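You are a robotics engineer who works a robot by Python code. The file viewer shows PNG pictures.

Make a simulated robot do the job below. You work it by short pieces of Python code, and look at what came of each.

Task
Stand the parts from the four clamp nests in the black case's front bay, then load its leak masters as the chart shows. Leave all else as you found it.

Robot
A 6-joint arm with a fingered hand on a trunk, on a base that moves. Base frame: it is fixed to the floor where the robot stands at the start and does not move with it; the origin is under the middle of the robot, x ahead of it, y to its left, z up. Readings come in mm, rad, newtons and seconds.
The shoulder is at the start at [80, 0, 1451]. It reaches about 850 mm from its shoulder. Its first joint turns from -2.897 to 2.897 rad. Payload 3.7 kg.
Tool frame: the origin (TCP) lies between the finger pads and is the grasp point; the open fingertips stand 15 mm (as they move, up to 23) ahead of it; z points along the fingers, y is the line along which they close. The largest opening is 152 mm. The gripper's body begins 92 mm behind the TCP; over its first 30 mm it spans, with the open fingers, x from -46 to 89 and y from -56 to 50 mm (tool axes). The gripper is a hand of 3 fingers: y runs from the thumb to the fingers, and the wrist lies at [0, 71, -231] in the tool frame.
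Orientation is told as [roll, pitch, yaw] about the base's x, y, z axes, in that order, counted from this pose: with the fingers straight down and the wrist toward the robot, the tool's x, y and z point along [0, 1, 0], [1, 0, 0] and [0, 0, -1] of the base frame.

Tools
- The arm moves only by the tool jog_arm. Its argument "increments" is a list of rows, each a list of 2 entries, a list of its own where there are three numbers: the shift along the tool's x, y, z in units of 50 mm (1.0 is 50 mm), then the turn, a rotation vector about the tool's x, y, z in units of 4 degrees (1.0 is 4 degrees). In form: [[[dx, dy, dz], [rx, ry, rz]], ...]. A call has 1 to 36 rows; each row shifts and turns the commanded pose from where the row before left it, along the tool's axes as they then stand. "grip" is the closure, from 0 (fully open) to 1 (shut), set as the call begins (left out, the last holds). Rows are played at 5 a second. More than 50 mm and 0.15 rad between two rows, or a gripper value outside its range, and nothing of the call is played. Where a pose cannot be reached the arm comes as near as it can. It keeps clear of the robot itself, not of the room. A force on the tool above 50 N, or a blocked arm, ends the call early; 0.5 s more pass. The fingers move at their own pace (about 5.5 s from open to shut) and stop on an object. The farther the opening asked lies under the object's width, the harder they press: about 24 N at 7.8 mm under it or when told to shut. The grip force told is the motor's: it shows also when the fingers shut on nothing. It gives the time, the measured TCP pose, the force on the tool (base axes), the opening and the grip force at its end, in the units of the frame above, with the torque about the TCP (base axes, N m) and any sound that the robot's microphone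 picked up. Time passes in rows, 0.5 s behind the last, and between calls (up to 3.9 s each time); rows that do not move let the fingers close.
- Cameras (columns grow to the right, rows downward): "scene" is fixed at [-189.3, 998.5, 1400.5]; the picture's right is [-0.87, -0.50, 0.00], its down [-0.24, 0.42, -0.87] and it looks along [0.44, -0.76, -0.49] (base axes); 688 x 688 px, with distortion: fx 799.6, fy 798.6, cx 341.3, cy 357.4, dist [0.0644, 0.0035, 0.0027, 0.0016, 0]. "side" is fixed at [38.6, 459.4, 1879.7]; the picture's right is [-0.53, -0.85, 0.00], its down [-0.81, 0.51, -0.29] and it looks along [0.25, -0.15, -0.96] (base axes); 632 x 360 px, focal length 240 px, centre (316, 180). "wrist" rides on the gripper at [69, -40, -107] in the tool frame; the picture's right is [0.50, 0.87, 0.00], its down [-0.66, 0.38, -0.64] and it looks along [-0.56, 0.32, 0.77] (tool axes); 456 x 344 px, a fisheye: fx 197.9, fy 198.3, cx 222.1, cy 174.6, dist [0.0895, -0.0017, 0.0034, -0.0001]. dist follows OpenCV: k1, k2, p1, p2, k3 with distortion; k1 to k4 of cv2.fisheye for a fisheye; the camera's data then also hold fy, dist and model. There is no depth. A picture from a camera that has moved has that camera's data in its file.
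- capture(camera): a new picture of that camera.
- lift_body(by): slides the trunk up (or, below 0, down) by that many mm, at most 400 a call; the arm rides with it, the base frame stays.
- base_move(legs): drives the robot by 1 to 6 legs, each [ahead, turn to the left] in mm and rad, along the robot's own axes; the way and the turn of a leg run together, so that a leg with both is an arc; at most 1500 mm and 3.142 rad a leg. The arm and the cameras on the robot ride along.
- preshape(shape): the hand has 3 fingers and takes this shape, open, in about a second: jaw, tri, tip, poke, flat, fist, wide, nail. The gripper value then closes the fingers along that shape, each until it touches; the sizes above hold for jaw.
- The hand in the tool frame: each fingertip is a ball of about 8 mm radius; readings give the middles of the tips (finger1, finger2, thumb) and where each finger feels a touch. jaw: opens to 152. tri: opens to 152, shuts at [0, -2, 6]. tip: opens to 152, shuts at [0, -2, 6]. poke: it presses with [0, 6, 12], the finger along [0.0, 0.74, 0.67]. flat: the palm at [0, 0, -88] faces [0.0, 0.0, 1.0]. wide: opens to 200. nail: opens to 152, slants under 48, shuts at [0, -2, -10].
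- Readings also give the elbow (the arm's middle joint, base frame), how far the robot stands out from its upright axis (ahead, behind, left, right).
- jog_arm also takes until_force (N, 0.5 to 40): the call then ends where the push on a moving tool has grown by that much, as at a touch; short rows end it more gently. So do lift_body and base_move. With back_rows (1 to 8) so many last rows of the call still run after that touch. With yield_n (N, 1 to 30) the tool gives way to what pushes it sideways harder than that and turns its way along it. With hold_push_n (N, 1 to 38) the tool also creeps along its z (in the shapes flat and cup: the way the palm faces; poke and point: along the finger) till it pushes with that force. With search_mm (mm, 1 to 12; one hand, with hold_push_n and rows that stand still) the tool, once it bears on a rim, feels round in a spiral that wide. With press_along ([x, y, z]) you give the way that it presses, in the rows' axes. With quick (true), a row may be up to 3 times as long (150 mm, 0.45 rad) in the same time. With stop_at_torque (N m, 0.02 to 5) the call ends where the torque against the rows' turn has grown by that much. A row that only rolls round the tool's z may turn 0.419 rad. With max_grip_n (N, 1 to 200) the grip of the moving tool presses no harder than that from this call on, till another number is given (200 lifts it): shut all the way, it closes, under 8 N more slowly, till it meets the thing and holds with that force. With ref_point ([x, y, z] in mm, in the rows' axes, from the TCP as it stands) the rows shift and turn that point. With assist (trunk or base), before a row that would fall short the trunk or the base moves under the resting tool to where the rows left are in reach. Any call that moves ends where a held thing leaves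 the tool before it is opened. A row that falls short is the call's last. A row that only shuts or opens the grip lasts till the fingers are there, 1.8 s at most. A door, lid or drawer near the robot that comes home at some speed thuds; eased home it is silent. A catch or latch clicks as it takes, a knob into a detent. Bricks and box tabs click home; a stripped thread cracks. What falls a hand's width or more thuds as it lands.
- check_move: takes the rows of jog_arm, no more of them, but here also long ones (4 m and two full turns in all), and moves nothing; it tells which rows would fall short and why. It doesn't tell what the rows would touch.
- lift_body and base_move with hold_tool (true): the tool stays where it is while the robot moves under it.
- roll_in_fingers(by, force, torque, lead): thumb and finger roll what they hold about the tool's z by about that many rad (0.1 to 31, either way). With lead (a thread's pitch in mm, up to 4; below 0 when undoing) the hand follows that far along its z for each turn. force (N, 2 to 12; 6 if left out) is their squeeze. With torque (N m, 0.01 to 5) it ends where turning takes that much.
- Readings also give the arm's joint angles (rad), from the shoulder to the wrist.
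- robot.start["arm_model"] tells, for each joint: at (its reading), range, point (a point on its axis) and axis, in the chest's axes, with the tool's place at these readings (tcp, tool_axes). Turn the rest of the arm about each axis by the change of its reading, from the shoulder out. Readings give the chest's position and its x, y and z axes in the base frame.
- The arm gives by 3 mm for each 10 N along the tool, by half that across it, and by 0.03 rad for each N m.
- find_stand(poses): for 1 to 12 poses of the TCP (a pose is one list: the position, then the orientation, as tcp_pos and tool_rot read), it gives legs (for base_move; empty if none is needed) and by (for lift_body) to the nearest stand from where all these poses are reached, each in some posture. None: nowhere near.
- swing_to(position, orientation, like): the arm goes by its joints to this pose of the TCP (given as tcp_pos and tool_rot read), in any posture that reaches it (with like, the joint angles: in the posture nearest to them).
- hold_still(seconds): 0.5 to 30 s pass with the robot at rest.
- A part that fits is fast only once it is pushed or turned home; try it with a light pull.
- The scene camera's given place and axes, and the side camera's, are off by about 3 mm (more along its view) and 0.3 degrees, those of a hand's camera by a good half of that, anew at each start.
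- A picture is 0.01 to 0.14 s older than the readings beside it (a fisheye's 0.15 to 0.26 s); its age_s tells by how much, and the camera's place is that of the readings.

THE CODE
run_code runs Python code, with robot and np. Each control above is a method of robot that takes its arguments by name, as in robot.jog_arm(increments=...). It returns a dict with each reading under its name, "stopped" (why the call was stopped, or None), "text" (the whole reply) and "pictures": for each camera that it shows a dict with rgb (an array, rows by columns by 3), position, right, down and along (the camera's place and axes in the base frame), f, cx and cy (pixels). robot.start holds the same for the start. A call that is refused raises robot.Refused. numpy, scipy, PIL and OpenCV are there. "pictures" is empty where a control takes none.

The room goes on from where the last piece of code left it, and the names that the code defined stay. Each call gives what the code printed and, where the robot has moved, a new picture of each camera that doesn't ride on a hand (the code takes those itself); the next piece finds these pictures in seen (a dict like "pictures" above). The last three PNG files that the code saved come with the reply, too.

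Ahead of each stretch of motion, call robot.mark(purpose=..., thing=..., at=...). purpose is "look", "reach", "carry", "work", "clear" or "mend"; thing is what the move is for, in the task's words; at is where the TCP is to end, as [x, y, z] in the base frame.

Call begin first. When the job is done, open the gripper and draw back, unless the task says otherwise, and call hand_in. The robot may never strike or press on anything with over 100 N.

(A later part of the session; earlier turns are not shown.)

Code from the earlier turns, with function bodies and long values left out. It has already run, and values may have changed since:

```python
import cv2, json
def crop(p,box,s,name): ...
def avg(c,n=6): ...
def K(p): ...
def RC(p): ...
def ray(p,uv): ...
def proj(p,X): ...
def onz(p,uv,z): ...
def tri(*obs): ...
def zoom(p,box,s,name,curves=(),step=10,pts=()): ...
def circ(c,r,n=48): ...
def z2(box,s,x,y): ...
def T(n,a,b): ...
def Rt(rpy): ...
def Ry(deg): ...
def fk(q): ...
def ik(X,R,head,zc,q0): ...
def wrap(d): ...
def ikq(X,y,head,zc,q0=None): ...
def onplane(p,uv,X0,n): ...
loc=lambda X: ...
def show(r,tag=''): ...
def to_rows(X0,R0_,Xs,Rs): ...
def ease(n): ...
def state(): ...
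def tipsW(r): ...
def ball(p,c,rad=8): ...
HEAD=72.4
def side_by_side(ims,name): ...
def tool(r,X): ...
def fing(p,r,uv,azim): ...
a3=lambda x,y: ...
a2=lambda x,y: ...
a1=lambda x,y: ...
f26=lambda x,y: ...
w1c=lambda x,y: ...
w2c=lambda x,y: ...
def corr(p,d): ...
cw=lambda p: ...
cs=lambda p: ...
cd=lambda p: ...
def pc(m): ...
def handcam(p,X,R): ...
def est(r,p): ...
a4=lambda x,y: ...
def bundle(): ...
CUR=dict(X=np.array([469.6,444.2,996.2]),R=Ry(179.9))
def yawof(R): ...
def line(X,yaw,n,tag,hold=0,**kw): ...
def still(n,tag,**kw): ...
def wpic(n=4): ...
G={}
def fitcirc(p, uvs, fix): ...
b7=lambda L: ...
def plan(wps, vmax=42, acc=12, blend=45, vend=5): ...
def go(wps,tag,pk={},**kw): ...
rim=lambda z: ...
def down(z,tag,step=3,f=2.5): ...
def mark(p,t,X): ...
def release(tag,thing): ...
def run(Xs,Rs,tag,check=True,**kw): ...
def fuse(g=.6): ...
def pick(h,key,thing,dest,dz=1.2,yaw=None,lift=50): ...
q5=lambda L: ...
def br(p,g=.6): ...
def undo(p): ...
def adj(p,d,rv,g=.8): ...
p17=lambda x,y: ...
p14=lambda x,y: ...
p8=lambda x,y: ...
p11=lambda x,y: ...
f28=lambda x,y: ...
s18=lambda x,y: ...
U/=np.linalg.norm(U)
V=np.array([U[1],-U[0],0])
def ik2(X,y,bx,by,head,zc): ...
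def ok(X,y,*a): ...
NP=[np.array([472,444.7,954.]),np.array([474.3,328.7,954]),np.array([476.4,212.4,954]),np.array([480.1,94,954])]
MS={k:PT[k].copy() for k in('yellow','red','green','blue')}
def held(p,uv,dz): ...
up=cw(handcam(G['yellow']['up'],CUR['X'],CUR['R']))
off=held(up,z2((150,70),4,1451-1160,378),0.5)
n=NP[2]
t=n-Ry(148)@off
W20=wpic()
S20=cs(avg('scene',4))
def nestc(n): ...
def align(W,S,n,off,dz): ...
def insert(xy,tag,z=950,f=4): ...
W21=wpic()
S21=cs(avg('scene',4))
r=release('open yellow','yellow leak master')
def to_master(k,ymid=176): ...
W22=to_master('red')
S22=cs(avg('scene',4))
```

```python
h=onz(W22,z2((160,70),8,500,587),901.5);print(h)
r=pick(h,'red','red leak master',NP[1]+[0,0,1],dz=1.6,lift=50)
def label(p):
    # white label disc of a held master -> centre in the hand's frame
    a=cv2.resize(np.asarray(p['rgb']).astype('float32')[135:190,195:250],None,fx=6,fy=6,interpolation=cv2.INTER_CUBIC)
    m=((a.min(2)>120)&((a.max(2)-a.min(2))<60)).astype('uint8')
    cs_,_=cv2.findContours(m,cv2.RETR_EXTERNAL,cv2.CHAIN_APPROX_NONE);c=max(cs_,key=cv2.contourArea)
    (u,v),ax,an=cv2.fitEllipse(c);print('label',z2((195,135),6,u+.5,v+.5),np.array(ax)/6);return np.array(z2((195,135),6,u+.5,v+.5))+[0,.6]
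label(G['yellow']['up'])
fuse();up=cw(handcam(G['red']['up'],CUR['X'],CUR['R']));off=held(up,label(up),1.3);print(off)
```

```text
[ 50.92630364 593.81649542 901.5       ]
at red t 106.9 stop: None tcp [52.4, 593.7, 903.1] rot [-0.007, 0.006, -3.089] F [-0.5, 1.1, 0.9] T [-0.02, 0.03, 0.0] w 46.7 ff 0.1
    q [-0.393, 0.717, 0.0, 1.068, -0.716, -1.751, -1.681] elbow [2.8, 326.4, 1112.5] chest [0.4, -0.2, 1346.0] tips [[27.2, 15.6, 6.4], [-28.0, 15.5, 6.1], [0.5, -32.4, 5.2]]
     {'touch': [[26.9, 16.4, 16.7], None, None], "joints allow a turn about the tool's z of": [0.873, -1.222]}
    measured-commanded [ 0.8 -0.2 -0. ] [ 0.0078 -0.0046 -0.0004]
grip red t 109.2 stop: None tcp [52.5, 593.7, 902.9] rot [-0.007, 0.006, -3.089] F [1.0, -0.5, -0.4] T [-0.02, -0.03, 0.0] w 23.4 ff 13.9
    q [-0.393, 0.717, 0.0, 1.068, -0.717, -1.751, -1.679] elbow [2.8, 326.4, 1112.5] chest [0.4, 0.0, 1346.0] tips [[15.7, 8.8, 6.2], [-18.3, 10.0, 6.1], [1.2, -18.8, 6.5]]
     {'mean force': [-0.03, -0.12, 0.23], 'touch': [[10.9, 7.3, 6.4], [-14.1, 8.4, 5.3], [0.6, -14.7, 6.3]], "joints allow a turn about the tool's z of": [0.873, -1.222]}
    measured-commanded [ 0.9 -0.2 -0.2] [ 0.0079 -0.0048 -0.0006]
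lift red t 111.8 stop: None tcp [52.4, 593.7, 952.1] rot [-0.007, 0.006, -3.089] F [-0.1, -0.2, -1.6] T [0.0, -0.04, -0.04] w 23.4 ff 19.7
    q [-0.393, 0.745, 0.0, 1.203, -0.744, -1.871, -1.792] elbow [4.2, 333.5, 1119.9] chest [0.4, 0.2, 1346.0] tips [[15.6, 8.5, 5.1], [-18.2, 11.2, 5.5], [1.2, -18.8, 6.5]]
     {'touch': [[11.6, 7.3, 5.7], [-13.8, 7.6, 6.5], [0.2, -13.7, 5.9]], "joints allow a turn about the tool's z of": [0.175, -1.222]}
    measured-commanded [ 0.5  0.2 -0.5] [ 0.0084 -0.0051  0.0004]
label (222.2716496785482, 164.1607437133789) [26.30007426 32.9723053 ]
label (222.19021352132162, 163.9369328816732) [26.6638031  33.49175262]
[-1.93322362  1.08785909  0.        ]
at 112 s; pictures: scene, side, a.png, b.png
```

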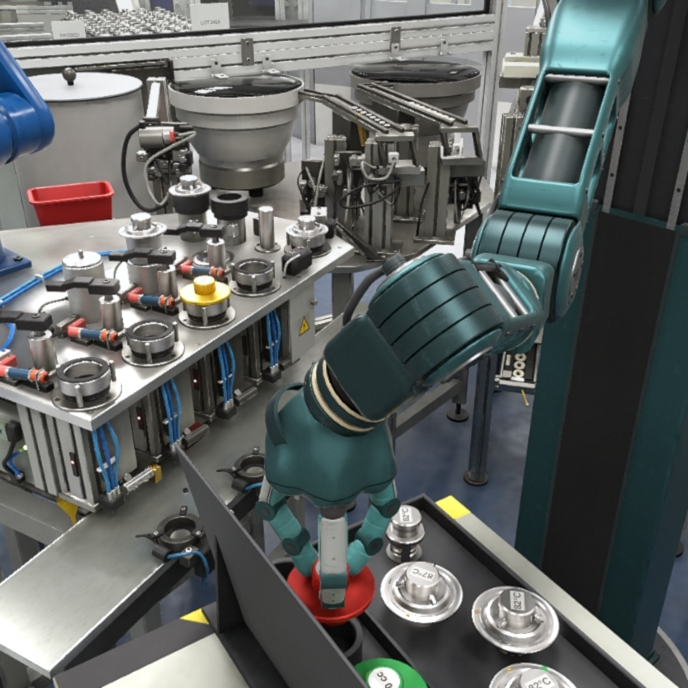

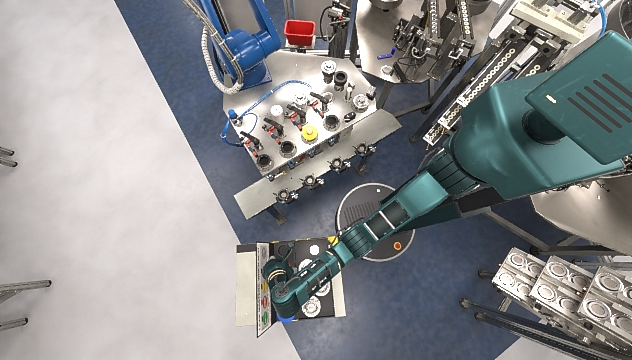

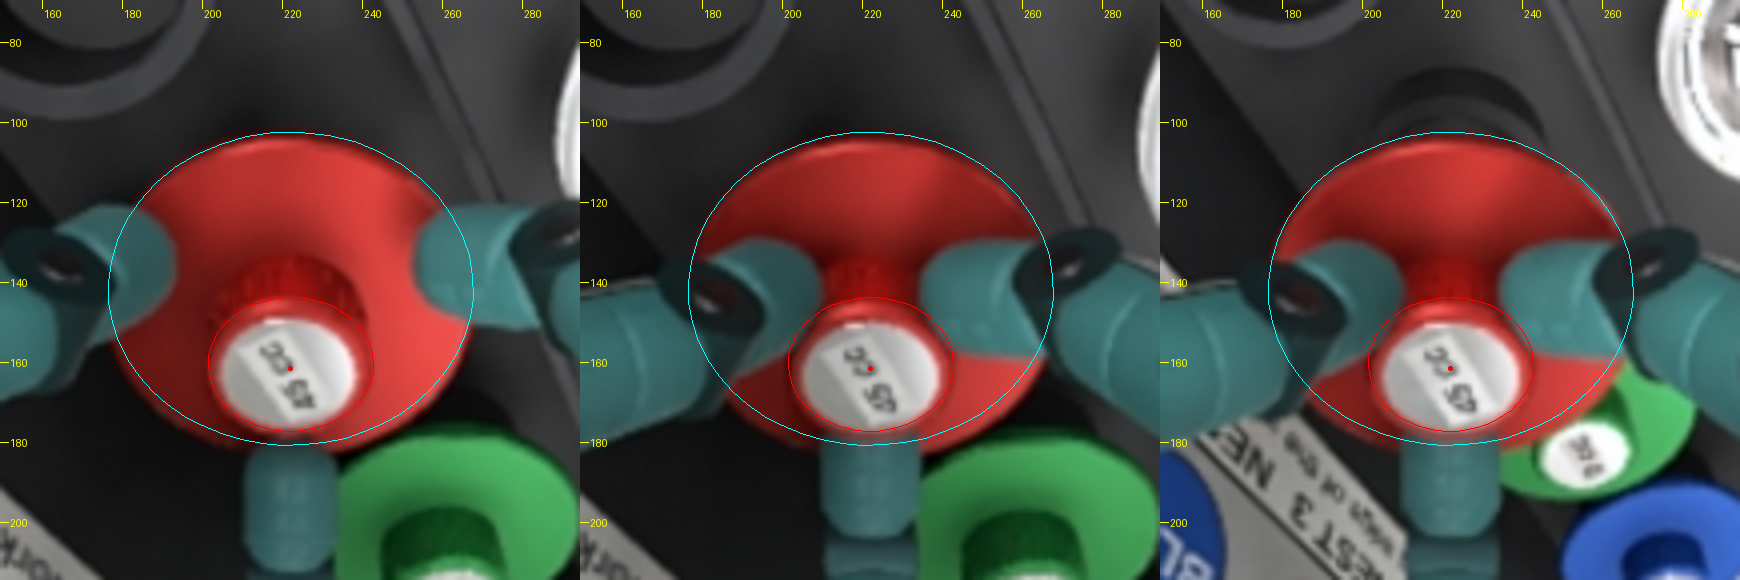

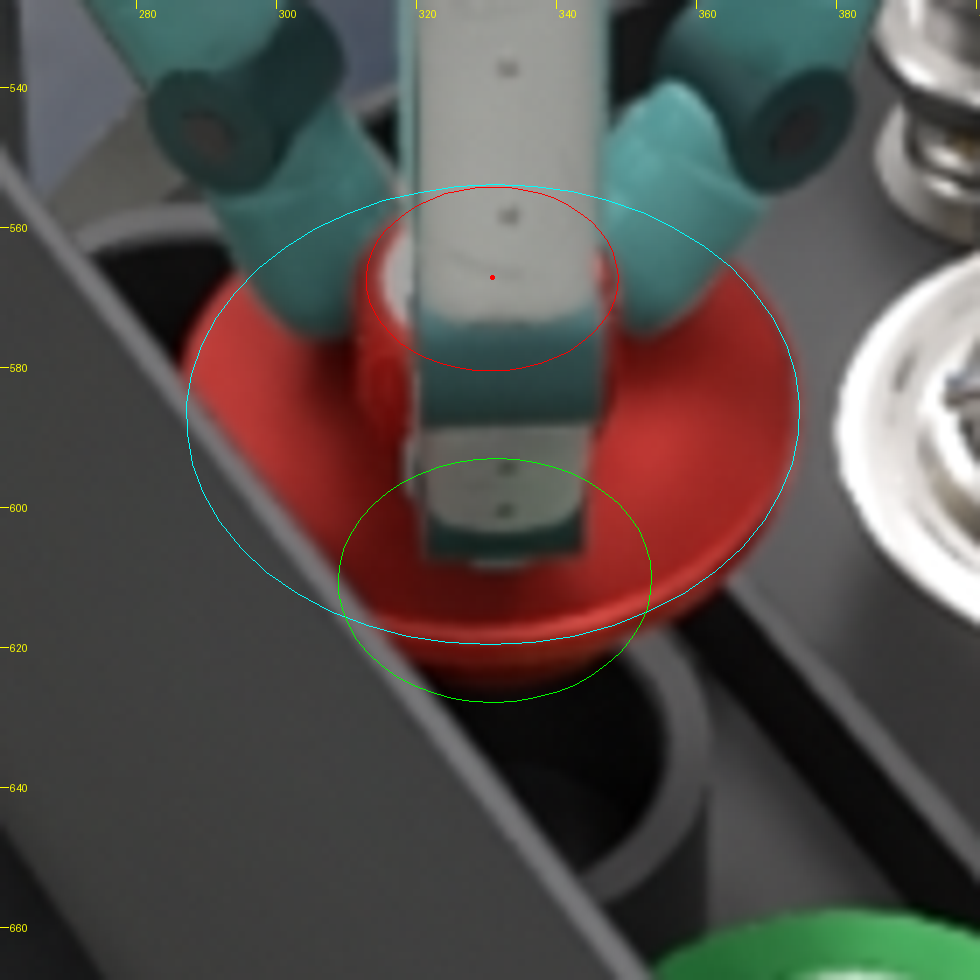

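```python
off=np.array([-.9,.52,0])
def to_nest(i,yaw,ymid,mid=(280,425)):
    n=NP[i];t=n-Ry(yaw)@off;X=CUR['X'];f=X-38*V-30*U
    r=go([[f[0],f[1],968,187],[mid[0],mid[1],1000,ymid],[t[0],t[1],1015,yaw],[t[0],t[1],984,yaw]],'over N%d'%(i+1),pk=dict(blend=[(45,70),130,(60,29)]))
    fuse();W=wpic();S=cs(avg('scene',4));align(W,S,n,off,.5);label(W);print(CUR['X'],t);return W,S
W23,S23=to_nest(1,193,190)
```

```text
17 rows
over N2 t 115.7 stop: None tcp [476.5, 327.5, 984.2] rot [0.001, 0.0, -2.917] F [-0.4, -0.7, -1.5] T [0.0, 0.01, 0.0] w 22.8 ff 20.1
    q [0.712, 0.599, 0.0, 1.63, -0.209, -1.557, -2.883] elbow [212.4, 193.4, 1083.3] chest [0.7, -0.1, 1346.0] tips [[15.4, 8.3, 5.7], [-18.2, 11.2, 5.5], [1.2, -18.8, 6.5]]
     {'touch': [[10.8, 7.2, 6.4], [-14.5, 8.2, 5.9], [-0.4, -14.1, 5.9]], "joints allow a turn about the tool's z of": [1.222, 0.0]}
    measured-commanded [ 0.9 -0.8  0.6] [-0.0008 -0.0006 -0.0026]
label (222.34884897867838, 163.7783177693685) [27.20036062 33.52445221]
[475.56041545 327.48450693 984.33621905] [475.00912838 327.94004149 954.        ]
at 116 s; pictures: scene, side, a.png
```

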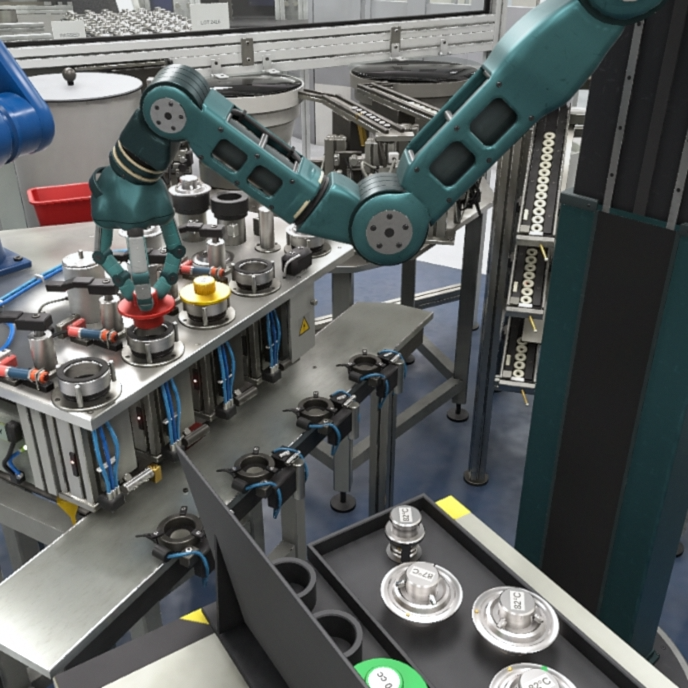

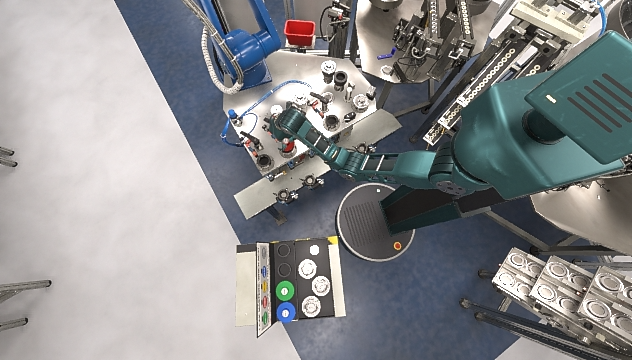

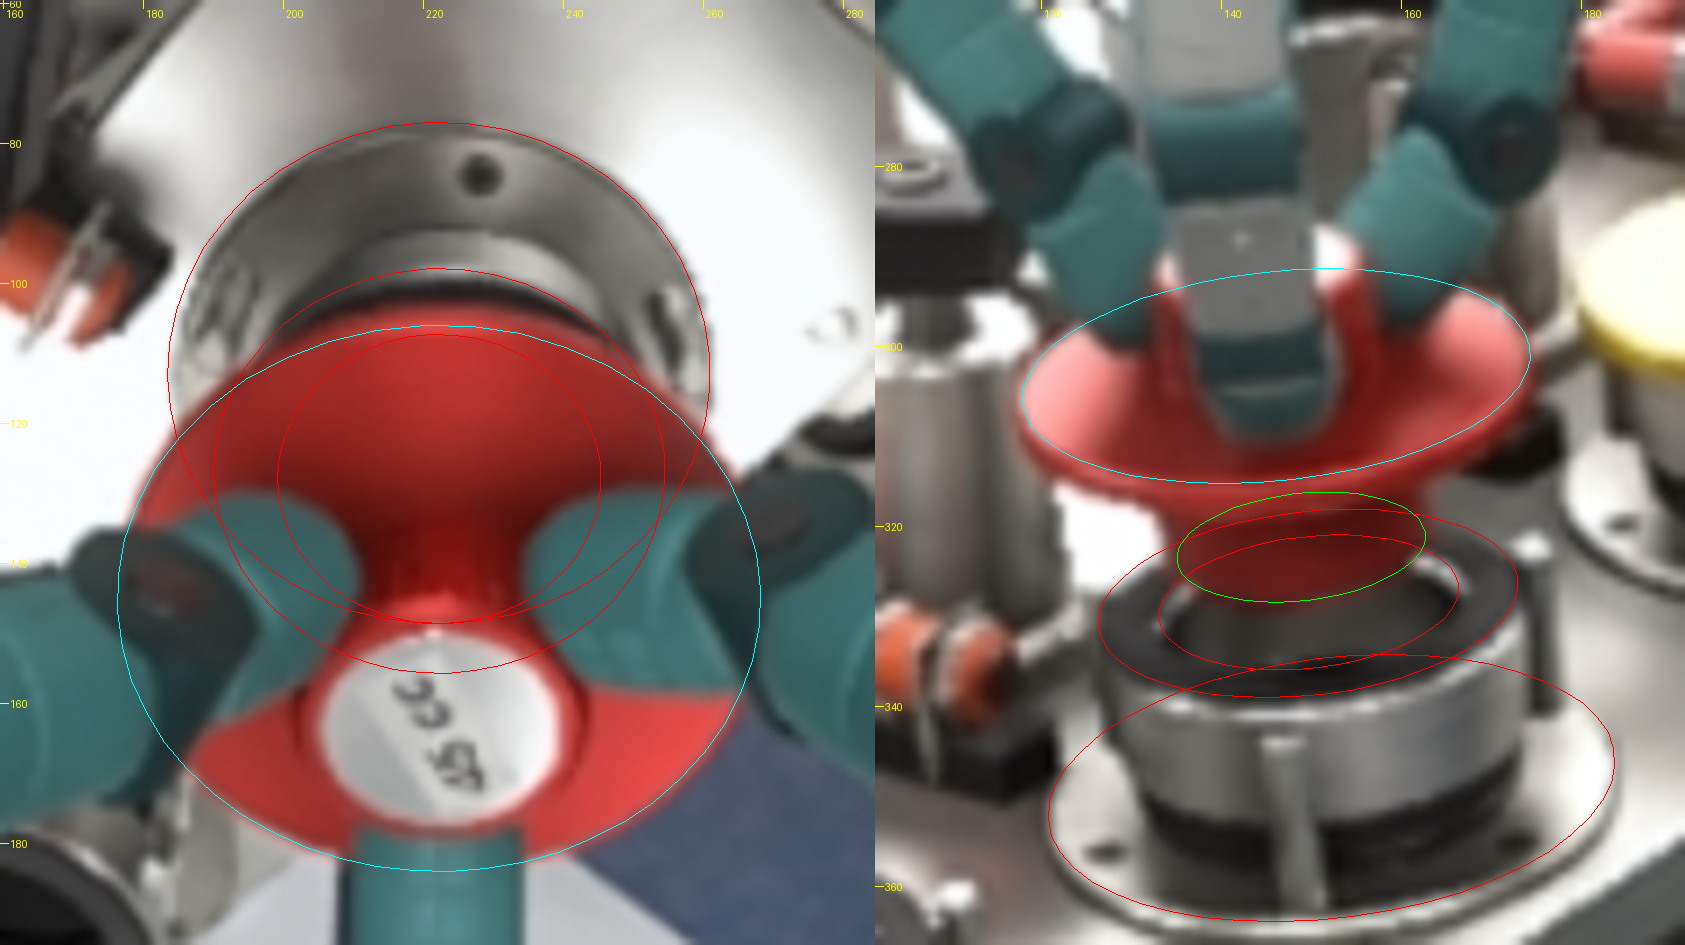

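```python
r=insert([474.0,327.9],'seat red')
W24=wpic();S24=cs(avg('scene',4));align(W24,S24,NP[1],off,.5)
```

```text
seat red t 118.3 stop: stopped in row 10: the force on the tool changed by as much as was asked; the commanded pose now lies on the row's line, as far along as the tool got tcp [473.5, 327.2, 955.1] rot [0.001, 0.002, -2.917] F [0.8, 0.5, 0.0] T [0.03, 0.01, 0.03] w 23.2 ff 19.2
    q [0.709, 0.553, 0.0, 1.588, -0.213, -1.473, -2.862] elbow [202.6, 184.3, 1074.5] chest [0.5, -0.2, 1346.0] tips [[15.4, 8.3, 5.7], [-18.2, 11.2, 5.5], [-0.1, -18.5, 6.2]]
     {'touch': [[11.1, 7.0, 6.3], [-13.3, 8.3, 6.1], [0.0, -13.0, 6.3]], "joints allow a turn about the tool's z of": [1.396, 0.0], 'stopped in row 10': "the force on the tool changed by as much as was asked; the commanded pose now lies on the row's line, as far along as the tool got"}
    measured-commanded [-0.8 -0.3  6.1] [ 0.0003 -0.0008 -0.002 ]
at 118 s; pictures: scene, side, a.png
```

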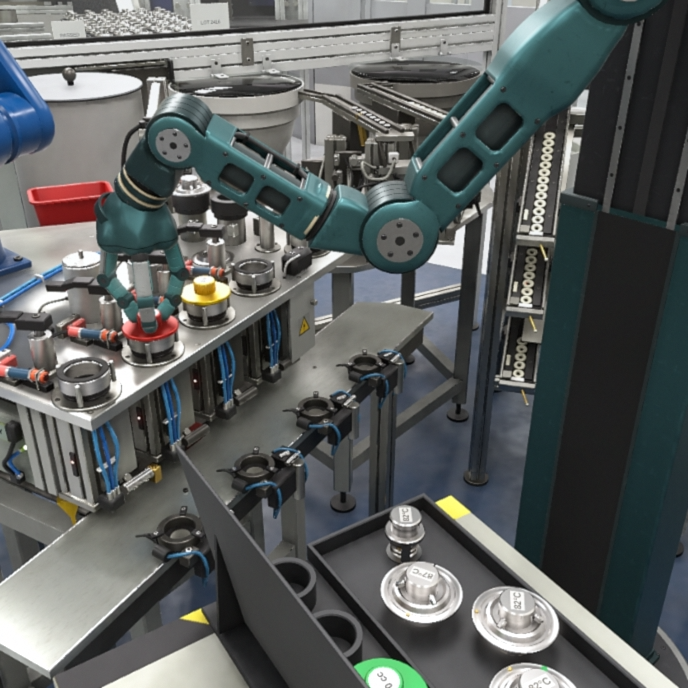

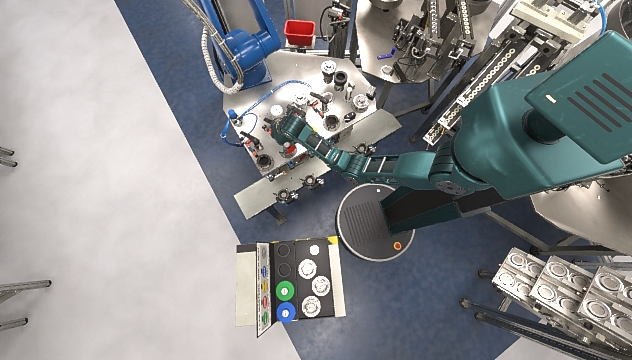

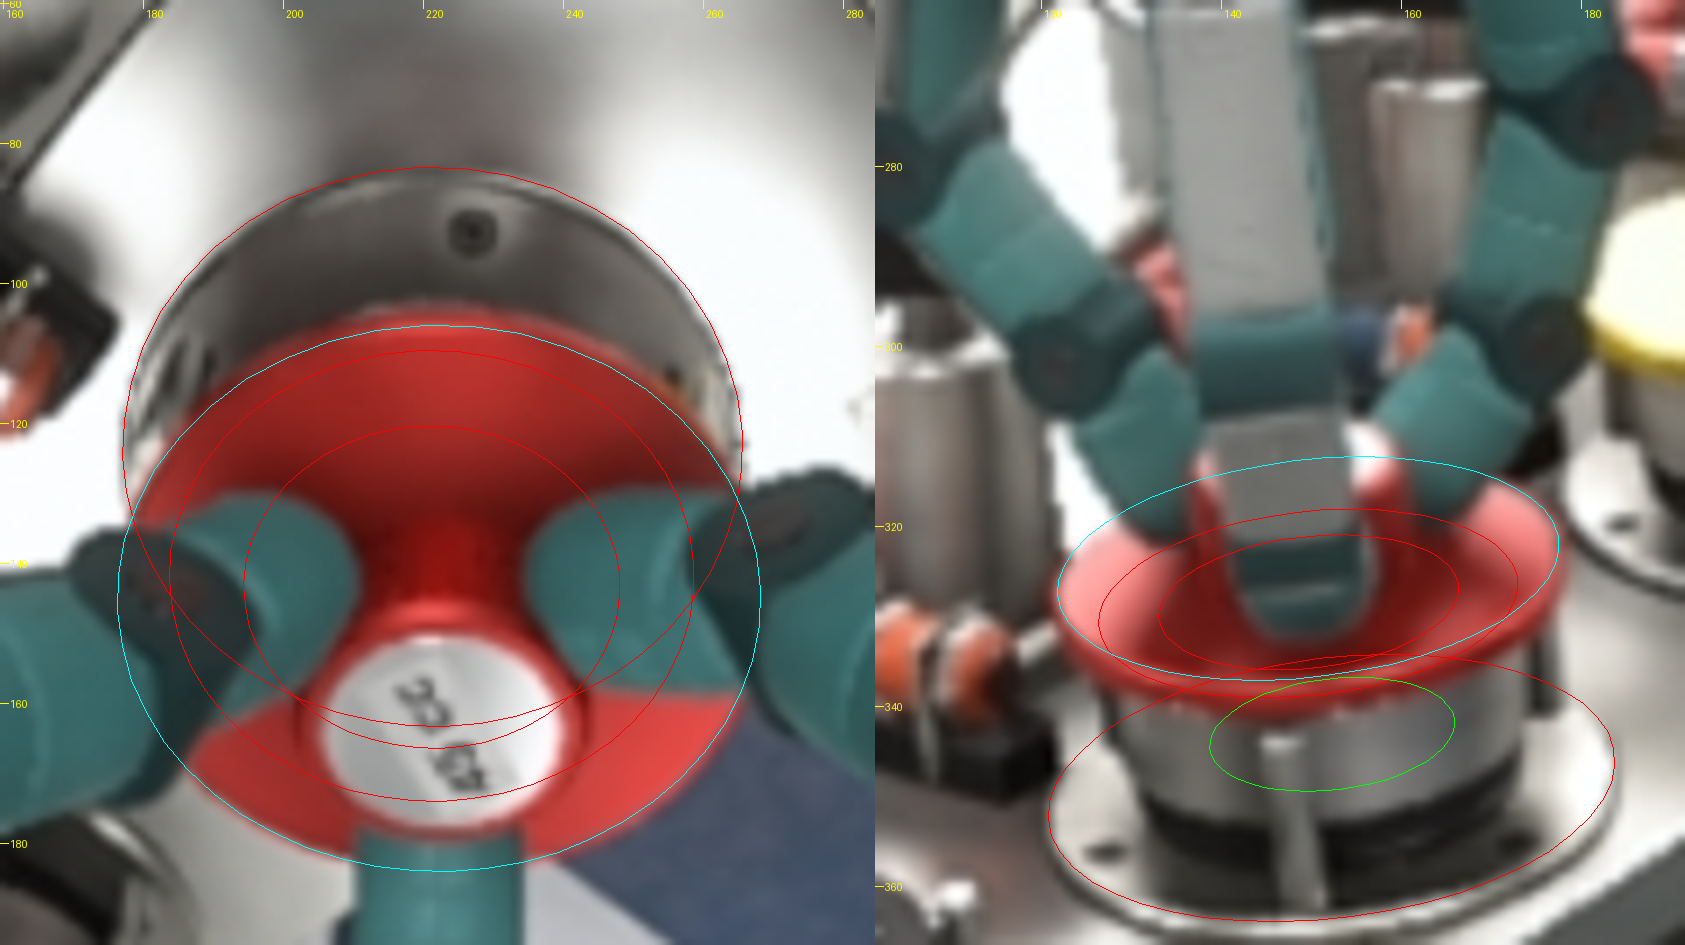

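```python
r=release('open red','red leak master')
assert r['width']>40
W25=to_master('green',ymid=190)
S25=cs(avg('scene',4));zoom(S25,(100,260,260,380),7,'b.png',step=20)
```

```text
open red t 119.7 stop: None tcp [473.6, 327.2, 954.9] rot [0.001, 0.0, -2.917] F [0.1, -0.3, 0.9] T [0.01, -0.03, 0.0] w 49.3 ff 0.1
    q [0.709, 0.553, 0.0, 1.588, -0.213, -1.471, -2.862] elbow [202.6, 184.3, 1074.5] chest [0.6, -0.3, 1346.0] tips [[27.6, 15.3, 5.5], [-29.4, 17.1, 6.3], [0.5, -32.0, 6.5]]
     {'mean force': [-0.2, -0.13, 0.88], 'touch': [None, [-28.1, 17.4, 15.8], None], "joints allow a turn about the tool's z of": [1.396, 0.0]}
    measured-commanded [-0.7 -0.4 -0.1] [-0.0002  0.0004 -0.0021]
22 rows
over green t 124.6 stop: None tcp [-14.2, 626.5, 926.7] rot [0.003, -0.005, -3.091] F [-0.6, 0.3, 0.0] T [0.0, 0.0, 0.04] w 48.7 ff 0.1
    q [-0.501, 0.93, 0.0, 0.726, -0.695, -1.73, -1.517] elbow [-32.8, 364.9, 1170.4] chest [0.3, -0.2, 1346.0] tips [[27.6, 15.3, 5.5], [-28.4, 15.8, 5.6], [0.5, -32.0, 6.5]]
     {"joints allow a turn about the tool's z of": [0.175, -1.396]}
    measured-commanded [-0.7 -1.9 -1.1] [-0.0026  0.0049 -0.0014]
at 125 s; pictures: scene, side, a.png, b.png
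```

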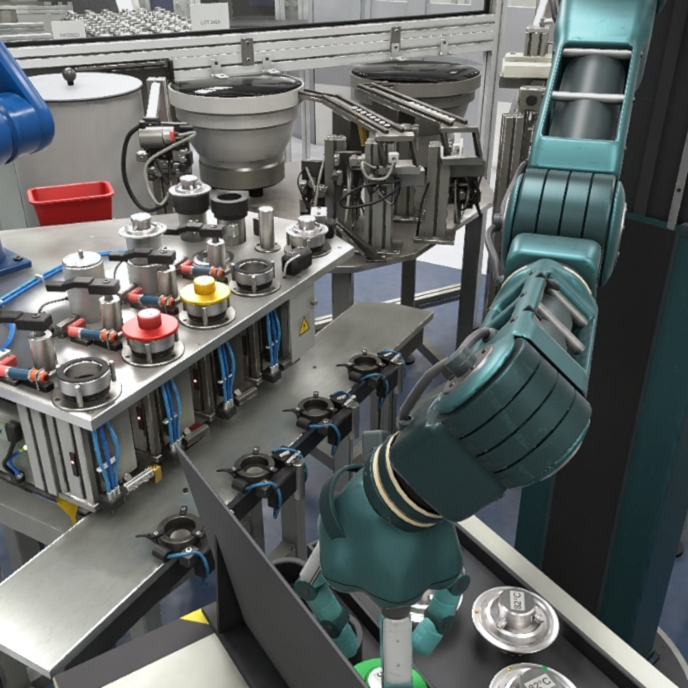

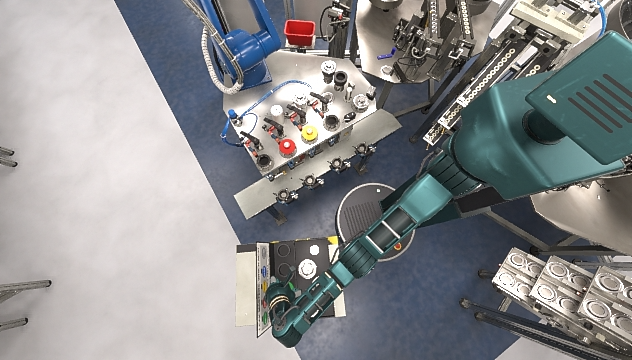

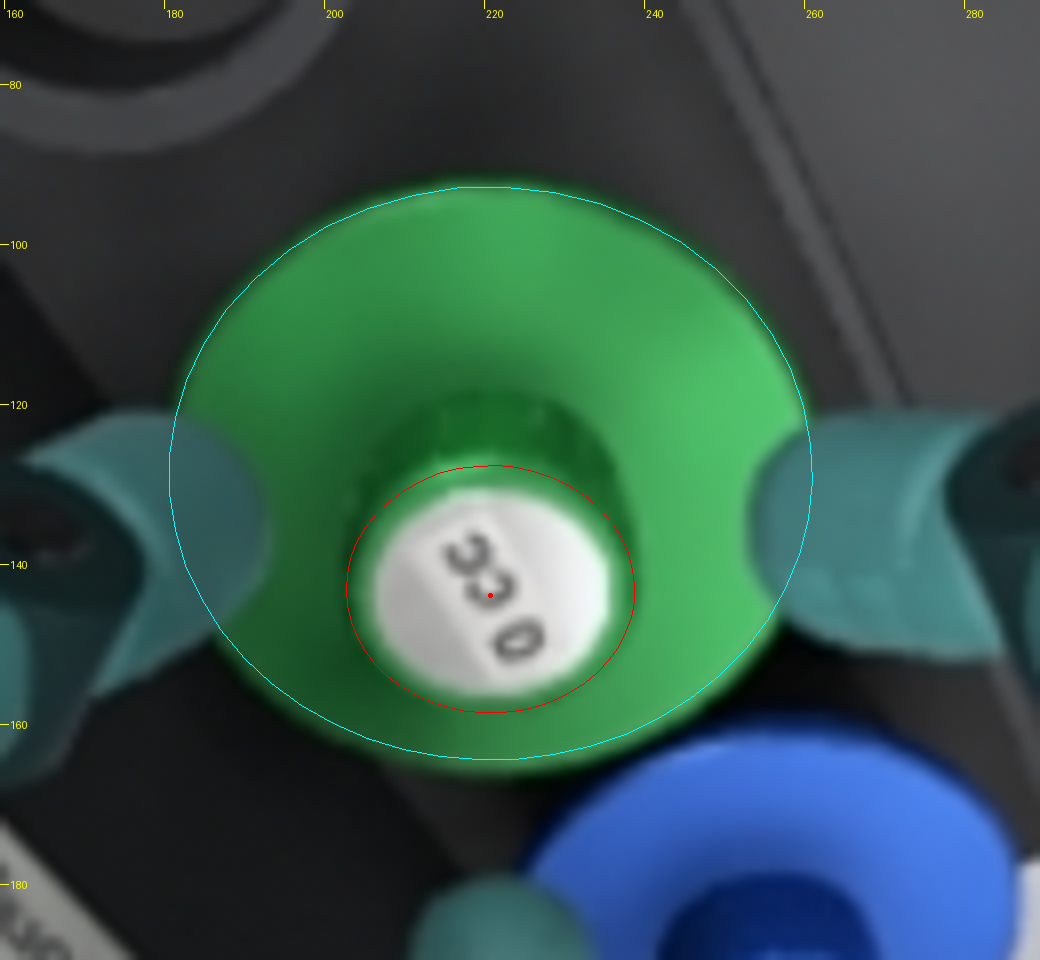

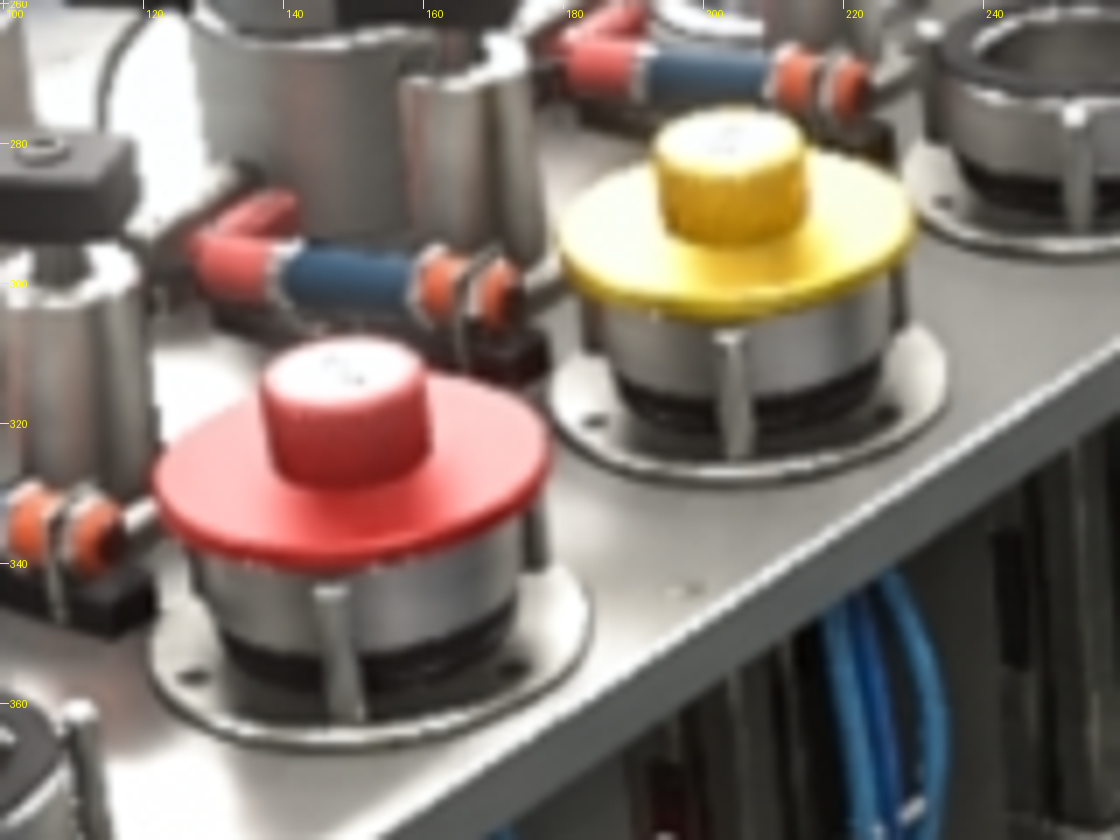

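```python
h=onz(W25,z2((160,70),8,491,595),901.5);print(h)
r=pick(h,'green','green leak master',NP[0]+[0,0,1],dz=1.6,lift=50)
import shutil;shutil.copy('a.png','c.png')
uv=label(G['green']['up']);assert np.linalg.norm(uv-[222.3,164.6])<3 and r['finger_force']>10
W26,S26=to_nest(0,195,192,mid=(250,455))
```

```text
[-14.13192636 628.32903205 901.5       ]
at green t 126.1 stop: None tcp [-13.8, 628.7, 904.1] rot [-0.001, 0.003, -3.091] F [-0.8, -0.1, 0.2] T [0.0, 0.01, 0.01] w 48.7 ff 0.1
    q [-0.503, 0.951, 0.0, 0.588, -0.695, -1.639, -1.438] elbow [-33.4, 367.5, 1176.9] chest [0.3, 0.0, 1346.0] tips [[27.6, 15.3, 5.5], [-28.4, 15.8, 5.6], [0.5, -32.0, 6.5]]
     {"joints allow a turn about the tool's z of": [0.0, -1.396]}
    measured-commanded [-0.4 -0.7 -0.3] [ 0.0021 -0.0016  0.0001]
grip green t 128.5 stop: None tcp [-13.9, 628.6, 903.8] rot [-0.001, 0.003, -3.091] F [-1.0, 0.3, 0.3] T [-0.03, -0.02, -0.03] w 25.7 ff 14.0
    q [-0.504, 0.951, 0.0, 0.59, -0.695, -1.639, -1.438] elbow [-33.1, 372.1, 1172.9] chest [0.3, 0.1, 1346.0] tips [[17.4, 10.0, 5.0], [-17.3, 10.4, 4.8], [0.1, -19.5, 6.2]]
     {'mean force': [-0.2, 0.03, 0.05], 'touch': [[11.7, 6.8, 5.1], [-14.5, 7.3, 4.7], [0.1, -14.3, 4.5]], "joints allow a turn about the tool's z of": [0.0, -1.396]}
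    measured-commanded [-0.5 -0.8 -0.6] [ 0.002  -0.0018  0.0004]
lift green t 131.1 stop: None tcp [-14.8, 629.1, 953.6] rot [-0.001, 0.003, -3.089] F [-0.9, -0.4, -1.7] T [0.0, 0.01, 0.02] w 26.0 ff 19.9
    q [-0.504, 0.935, 0.0, 0.813, -0.714, -1.798, -1.574] elbow [-36.0, 366.3, 1171.3] chest [0.3, 0.2, 1346.0] tips [[16.4, 8.4, 4.8], [-17.3, 10.4, 4.8], [0.0, -18.2, 5.1]]
     {'touch': [[11.7, 6.6, 5.1], [-13.9, 7.4, 5.0], [-0.8, -13.8, 4.3]], "joints allow a turn about the tool's z of": [0.349, -1.396]}
    measured-commanded [-0.4  0.5  0.2] [ 0.0021 -0.003   0.0009]
label (222.77142842610678, 163.17556508382162) [27.56016795 34.26608785]
18 rows
over N1 t 135.2 stop: None tcp [472.7, 446.6, 985.0] rot [0.001, 0.003, -2.875] F [0.1, 0.4, -1.0] T [0.02, -0.04, -0.02] w 26.0 ff 20.3
    q [0.517, 0.789, 0.0, 1.243, -0.311, -1.396, -2.709] elbow [220.7, 256.9, 1133.6] chest [0.8, 0.0, 1346.0] tips [[16.4, 8.4, 4.8], [-17.3, 10.4, 4.8], [0.0, -18.2, 5.1]]
     {'touch': [[12.2, 6.9, 4.4], [-14.7, 7.2, 4.5], [-0.1, -13.7, 5.4]], "joints allow a turn about the tool's z of": [1.222, -0.175]}
    measured-commanded [-0.6  1.7  0.7] [ 0.001  -0.0048  0.004 ]
label (222.8079071044922, 163.25713602701822) [27.47681936 34.54117076]
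[472.38862927 444.98954827 984.44597779] [472.73521857 443.96525266 954.        ]
at 135 s; pictures: scene, side, b.png, c.png, a.png
```

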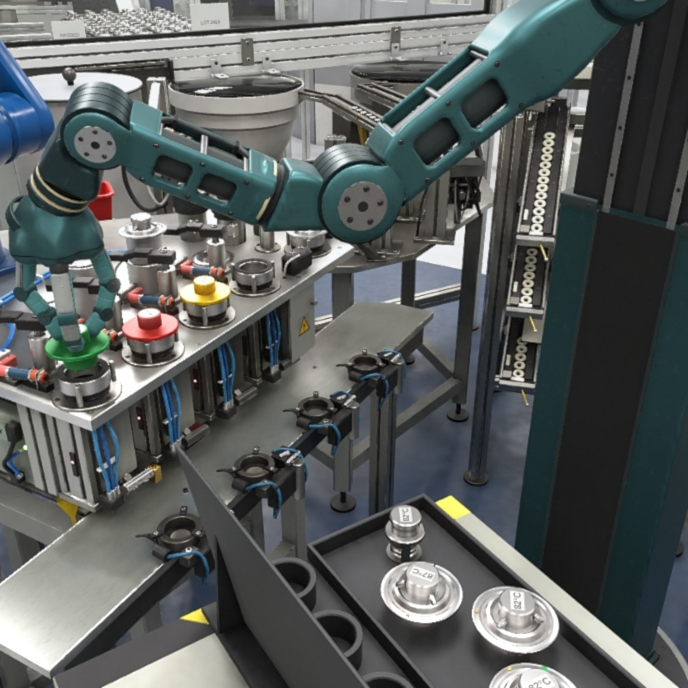

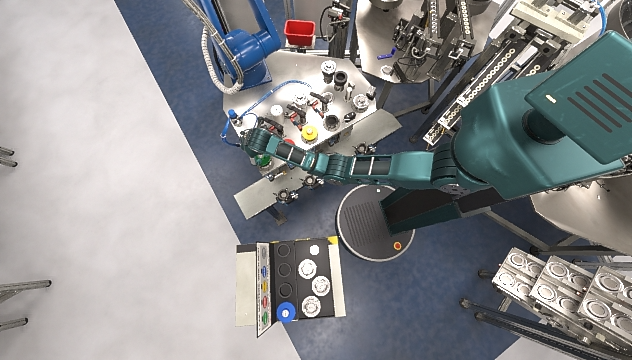

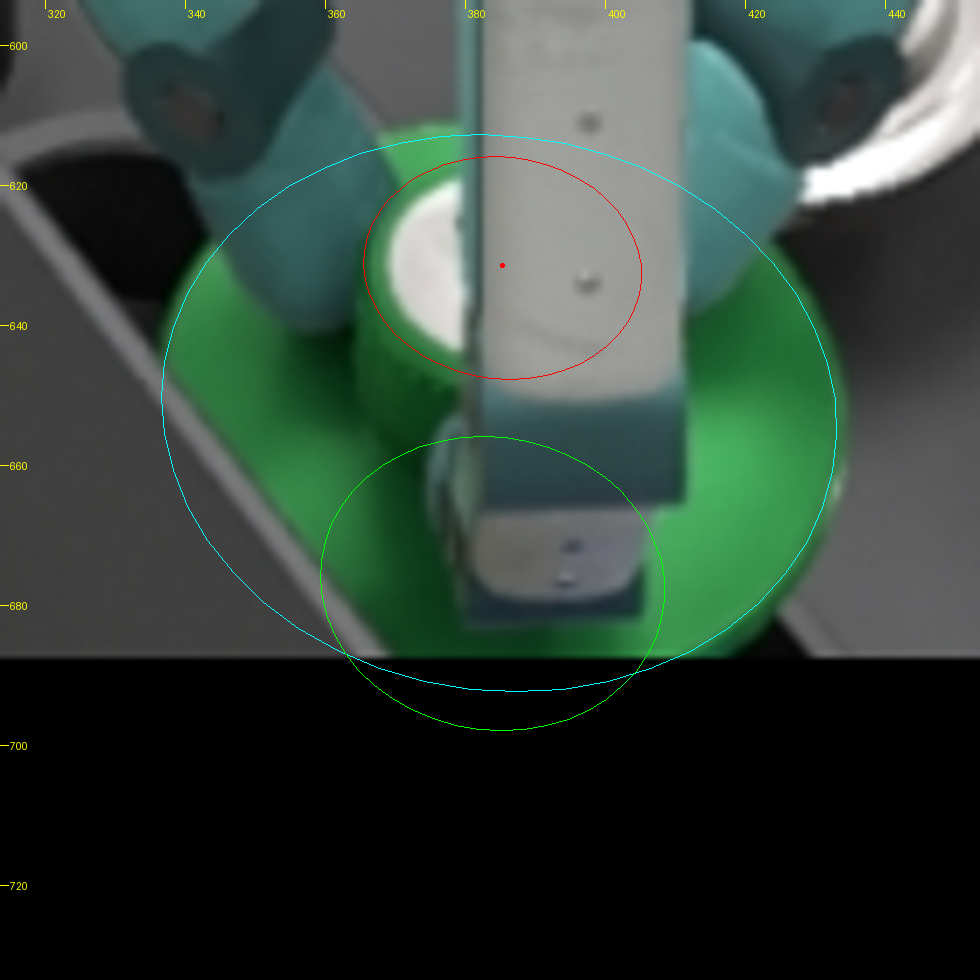

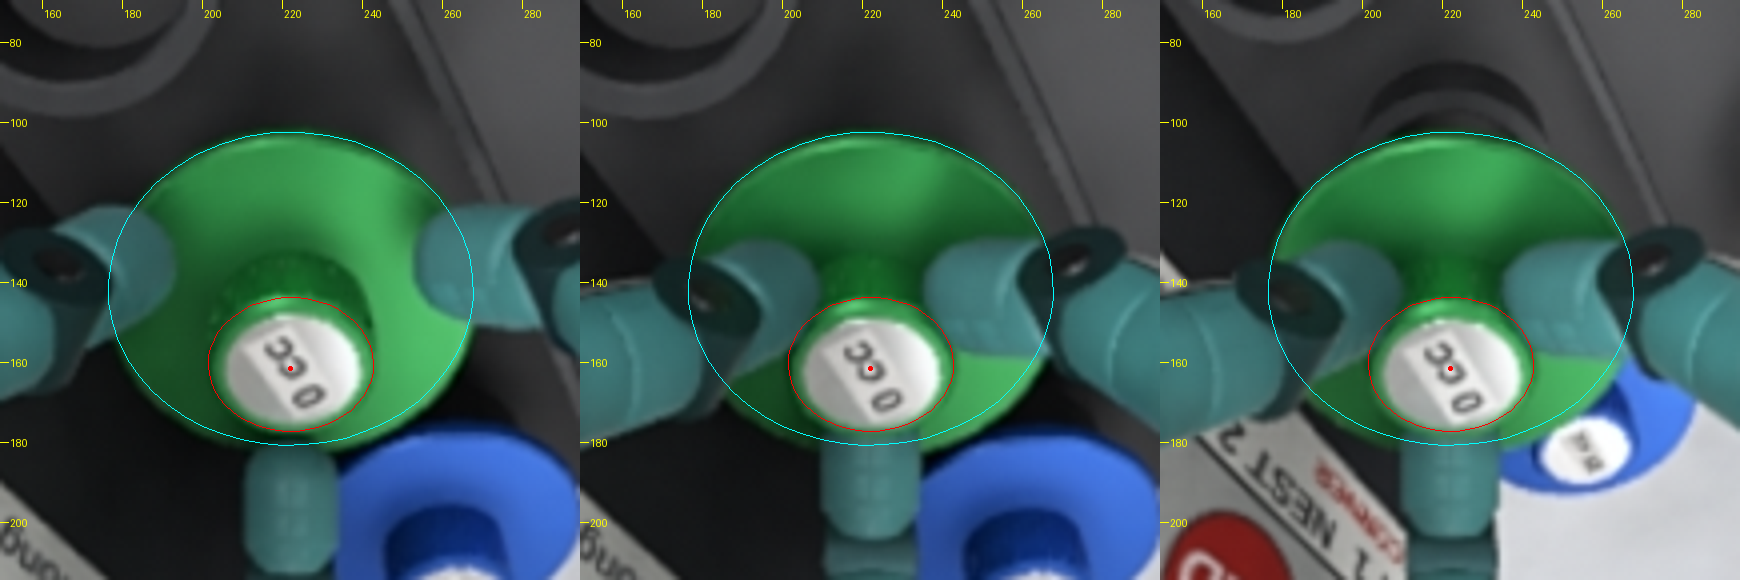

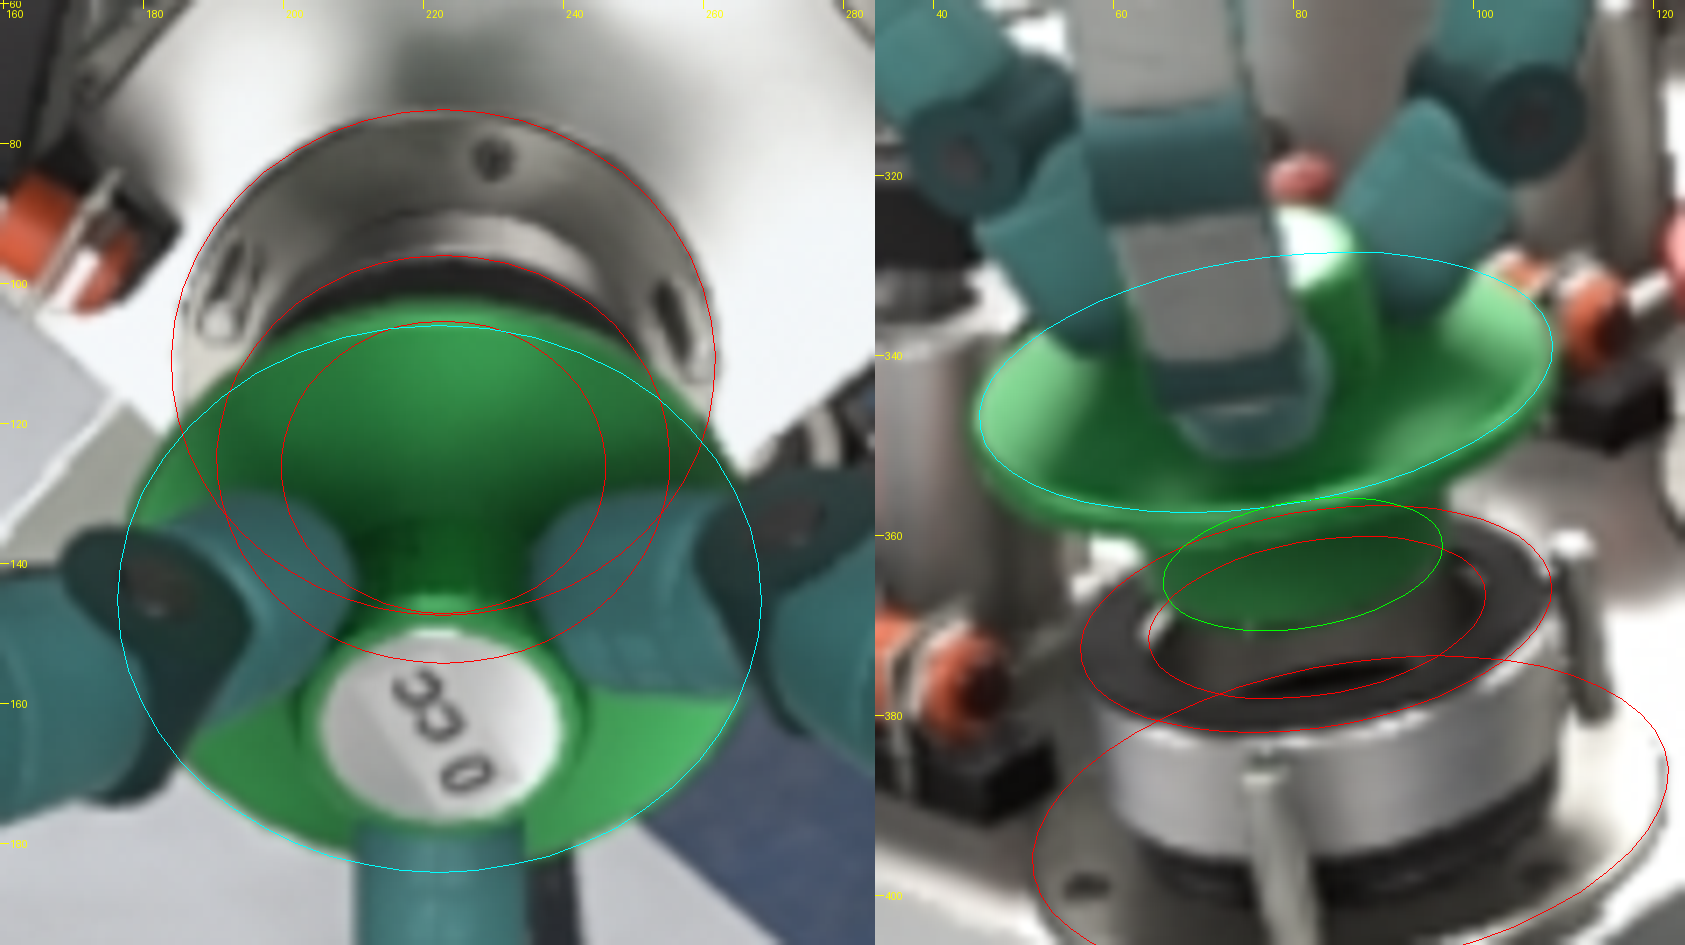

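```python
r=insert([472.4,444.3],'seat green')
W27=wpic();S27=cs(avg('scene',4));align(W27,S27,NP[0],off,.5)
print(r['robot x, y, heading'])
for d in(45,50,55,60):
    a=(.5+d*np.cos(np.radians(HEAD)),d*np.sin(np.radians(HEAD)),HEAD,1346)
    print(d,[ik2([-79,663,z],184,*a)[0][[3,5]].round(2) for z in(903,953)],[ik2([480,94,z],146,*a)[0][[5,6]].round(2) for z in(954,1015)],
      [(y,ik2([300,440,1000],y,*a)[0][[5,6]].round(2)) for y in(180,190)],ik2([100,520,975],200,*a)[0][[5,6]].round(2))
```

```text
seat green t 137.9 stop: stopped in row 10: the force on the tool changed by as much as was asked; the commanded pose now lies on the row's line, as far along as the tool got tcp [474.3, 445.3, 955.1] rot [-0.002, 0.007, -2.876] F [0.8, 0.4, 0.0] T [0.05, -0.02, -0.02] w 25.2 ff 20.2
    q [0.518, 0.754, 0.0, 1.192, -0.314, -1.309, -2.681] elbow [214.0, 252.6, 1121.6] chest [0.5, -0.3, 1346.0] tips [[16.4, 8.4, 4.8], [-17.3, 10.4, 4.8], [0.0, -18.2, 5.1]]
     {'touch': [[12.8, 6.9, 4.9], [-12.8, 6.8, 4.3], [-1.1, -14.3, 5.3]], "joints allow a turn about the tool's z of": [1.047, -0.175], 'stopped in row 10': "the force on the tool changed by as much as was asked; the commanded pose now lies on the row's line, as far along as the tool got"}
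    measured-commanded [0.5 0.9 6.1] [ 0.004  -0.0065  0.002 ]
[1.4, -0.0, 1.26]
45 [array([ 0.24, -1.56]), array([ 0.67, -1.82])] [array([-1.67, -2.67]), array([-1.85, -2.75])] [(180, array([-1.95, -2.5 ])), (190, array([-1.9 , -2.62]))] [-1.97 -2.33]
50 [array([ 0.4 , -1.64]), array([ 0.72, -1.84])] [array([-1.67, -2.68]), array([-1.85, -2.76])] [(180, array([-1.96, -2.51])), (190, array([-1.91, -2.63]))] [-1.98 -2.33]
55 [array([ 0.51, -1.69]), array([ 0.77, -1.87])] [array([-1.67, -2.69]), array([-1.85, -2.77])] [(180, array([-1.97, -2.52])), (190, array([-1.92, -2.64]))] [-1.99 -2.34]
60 [array([ 0.59, -1.73]), array([ 0.82, -1.89])] [array([-1.66, -2.7 ]), array([-1.85, -2.78])] [(180, array([-1.97, -2.53])), (190, array([-1.92, -2.64]))] [-2.   -2.34]
at 138 s; pictures: scene, side, a.png
```

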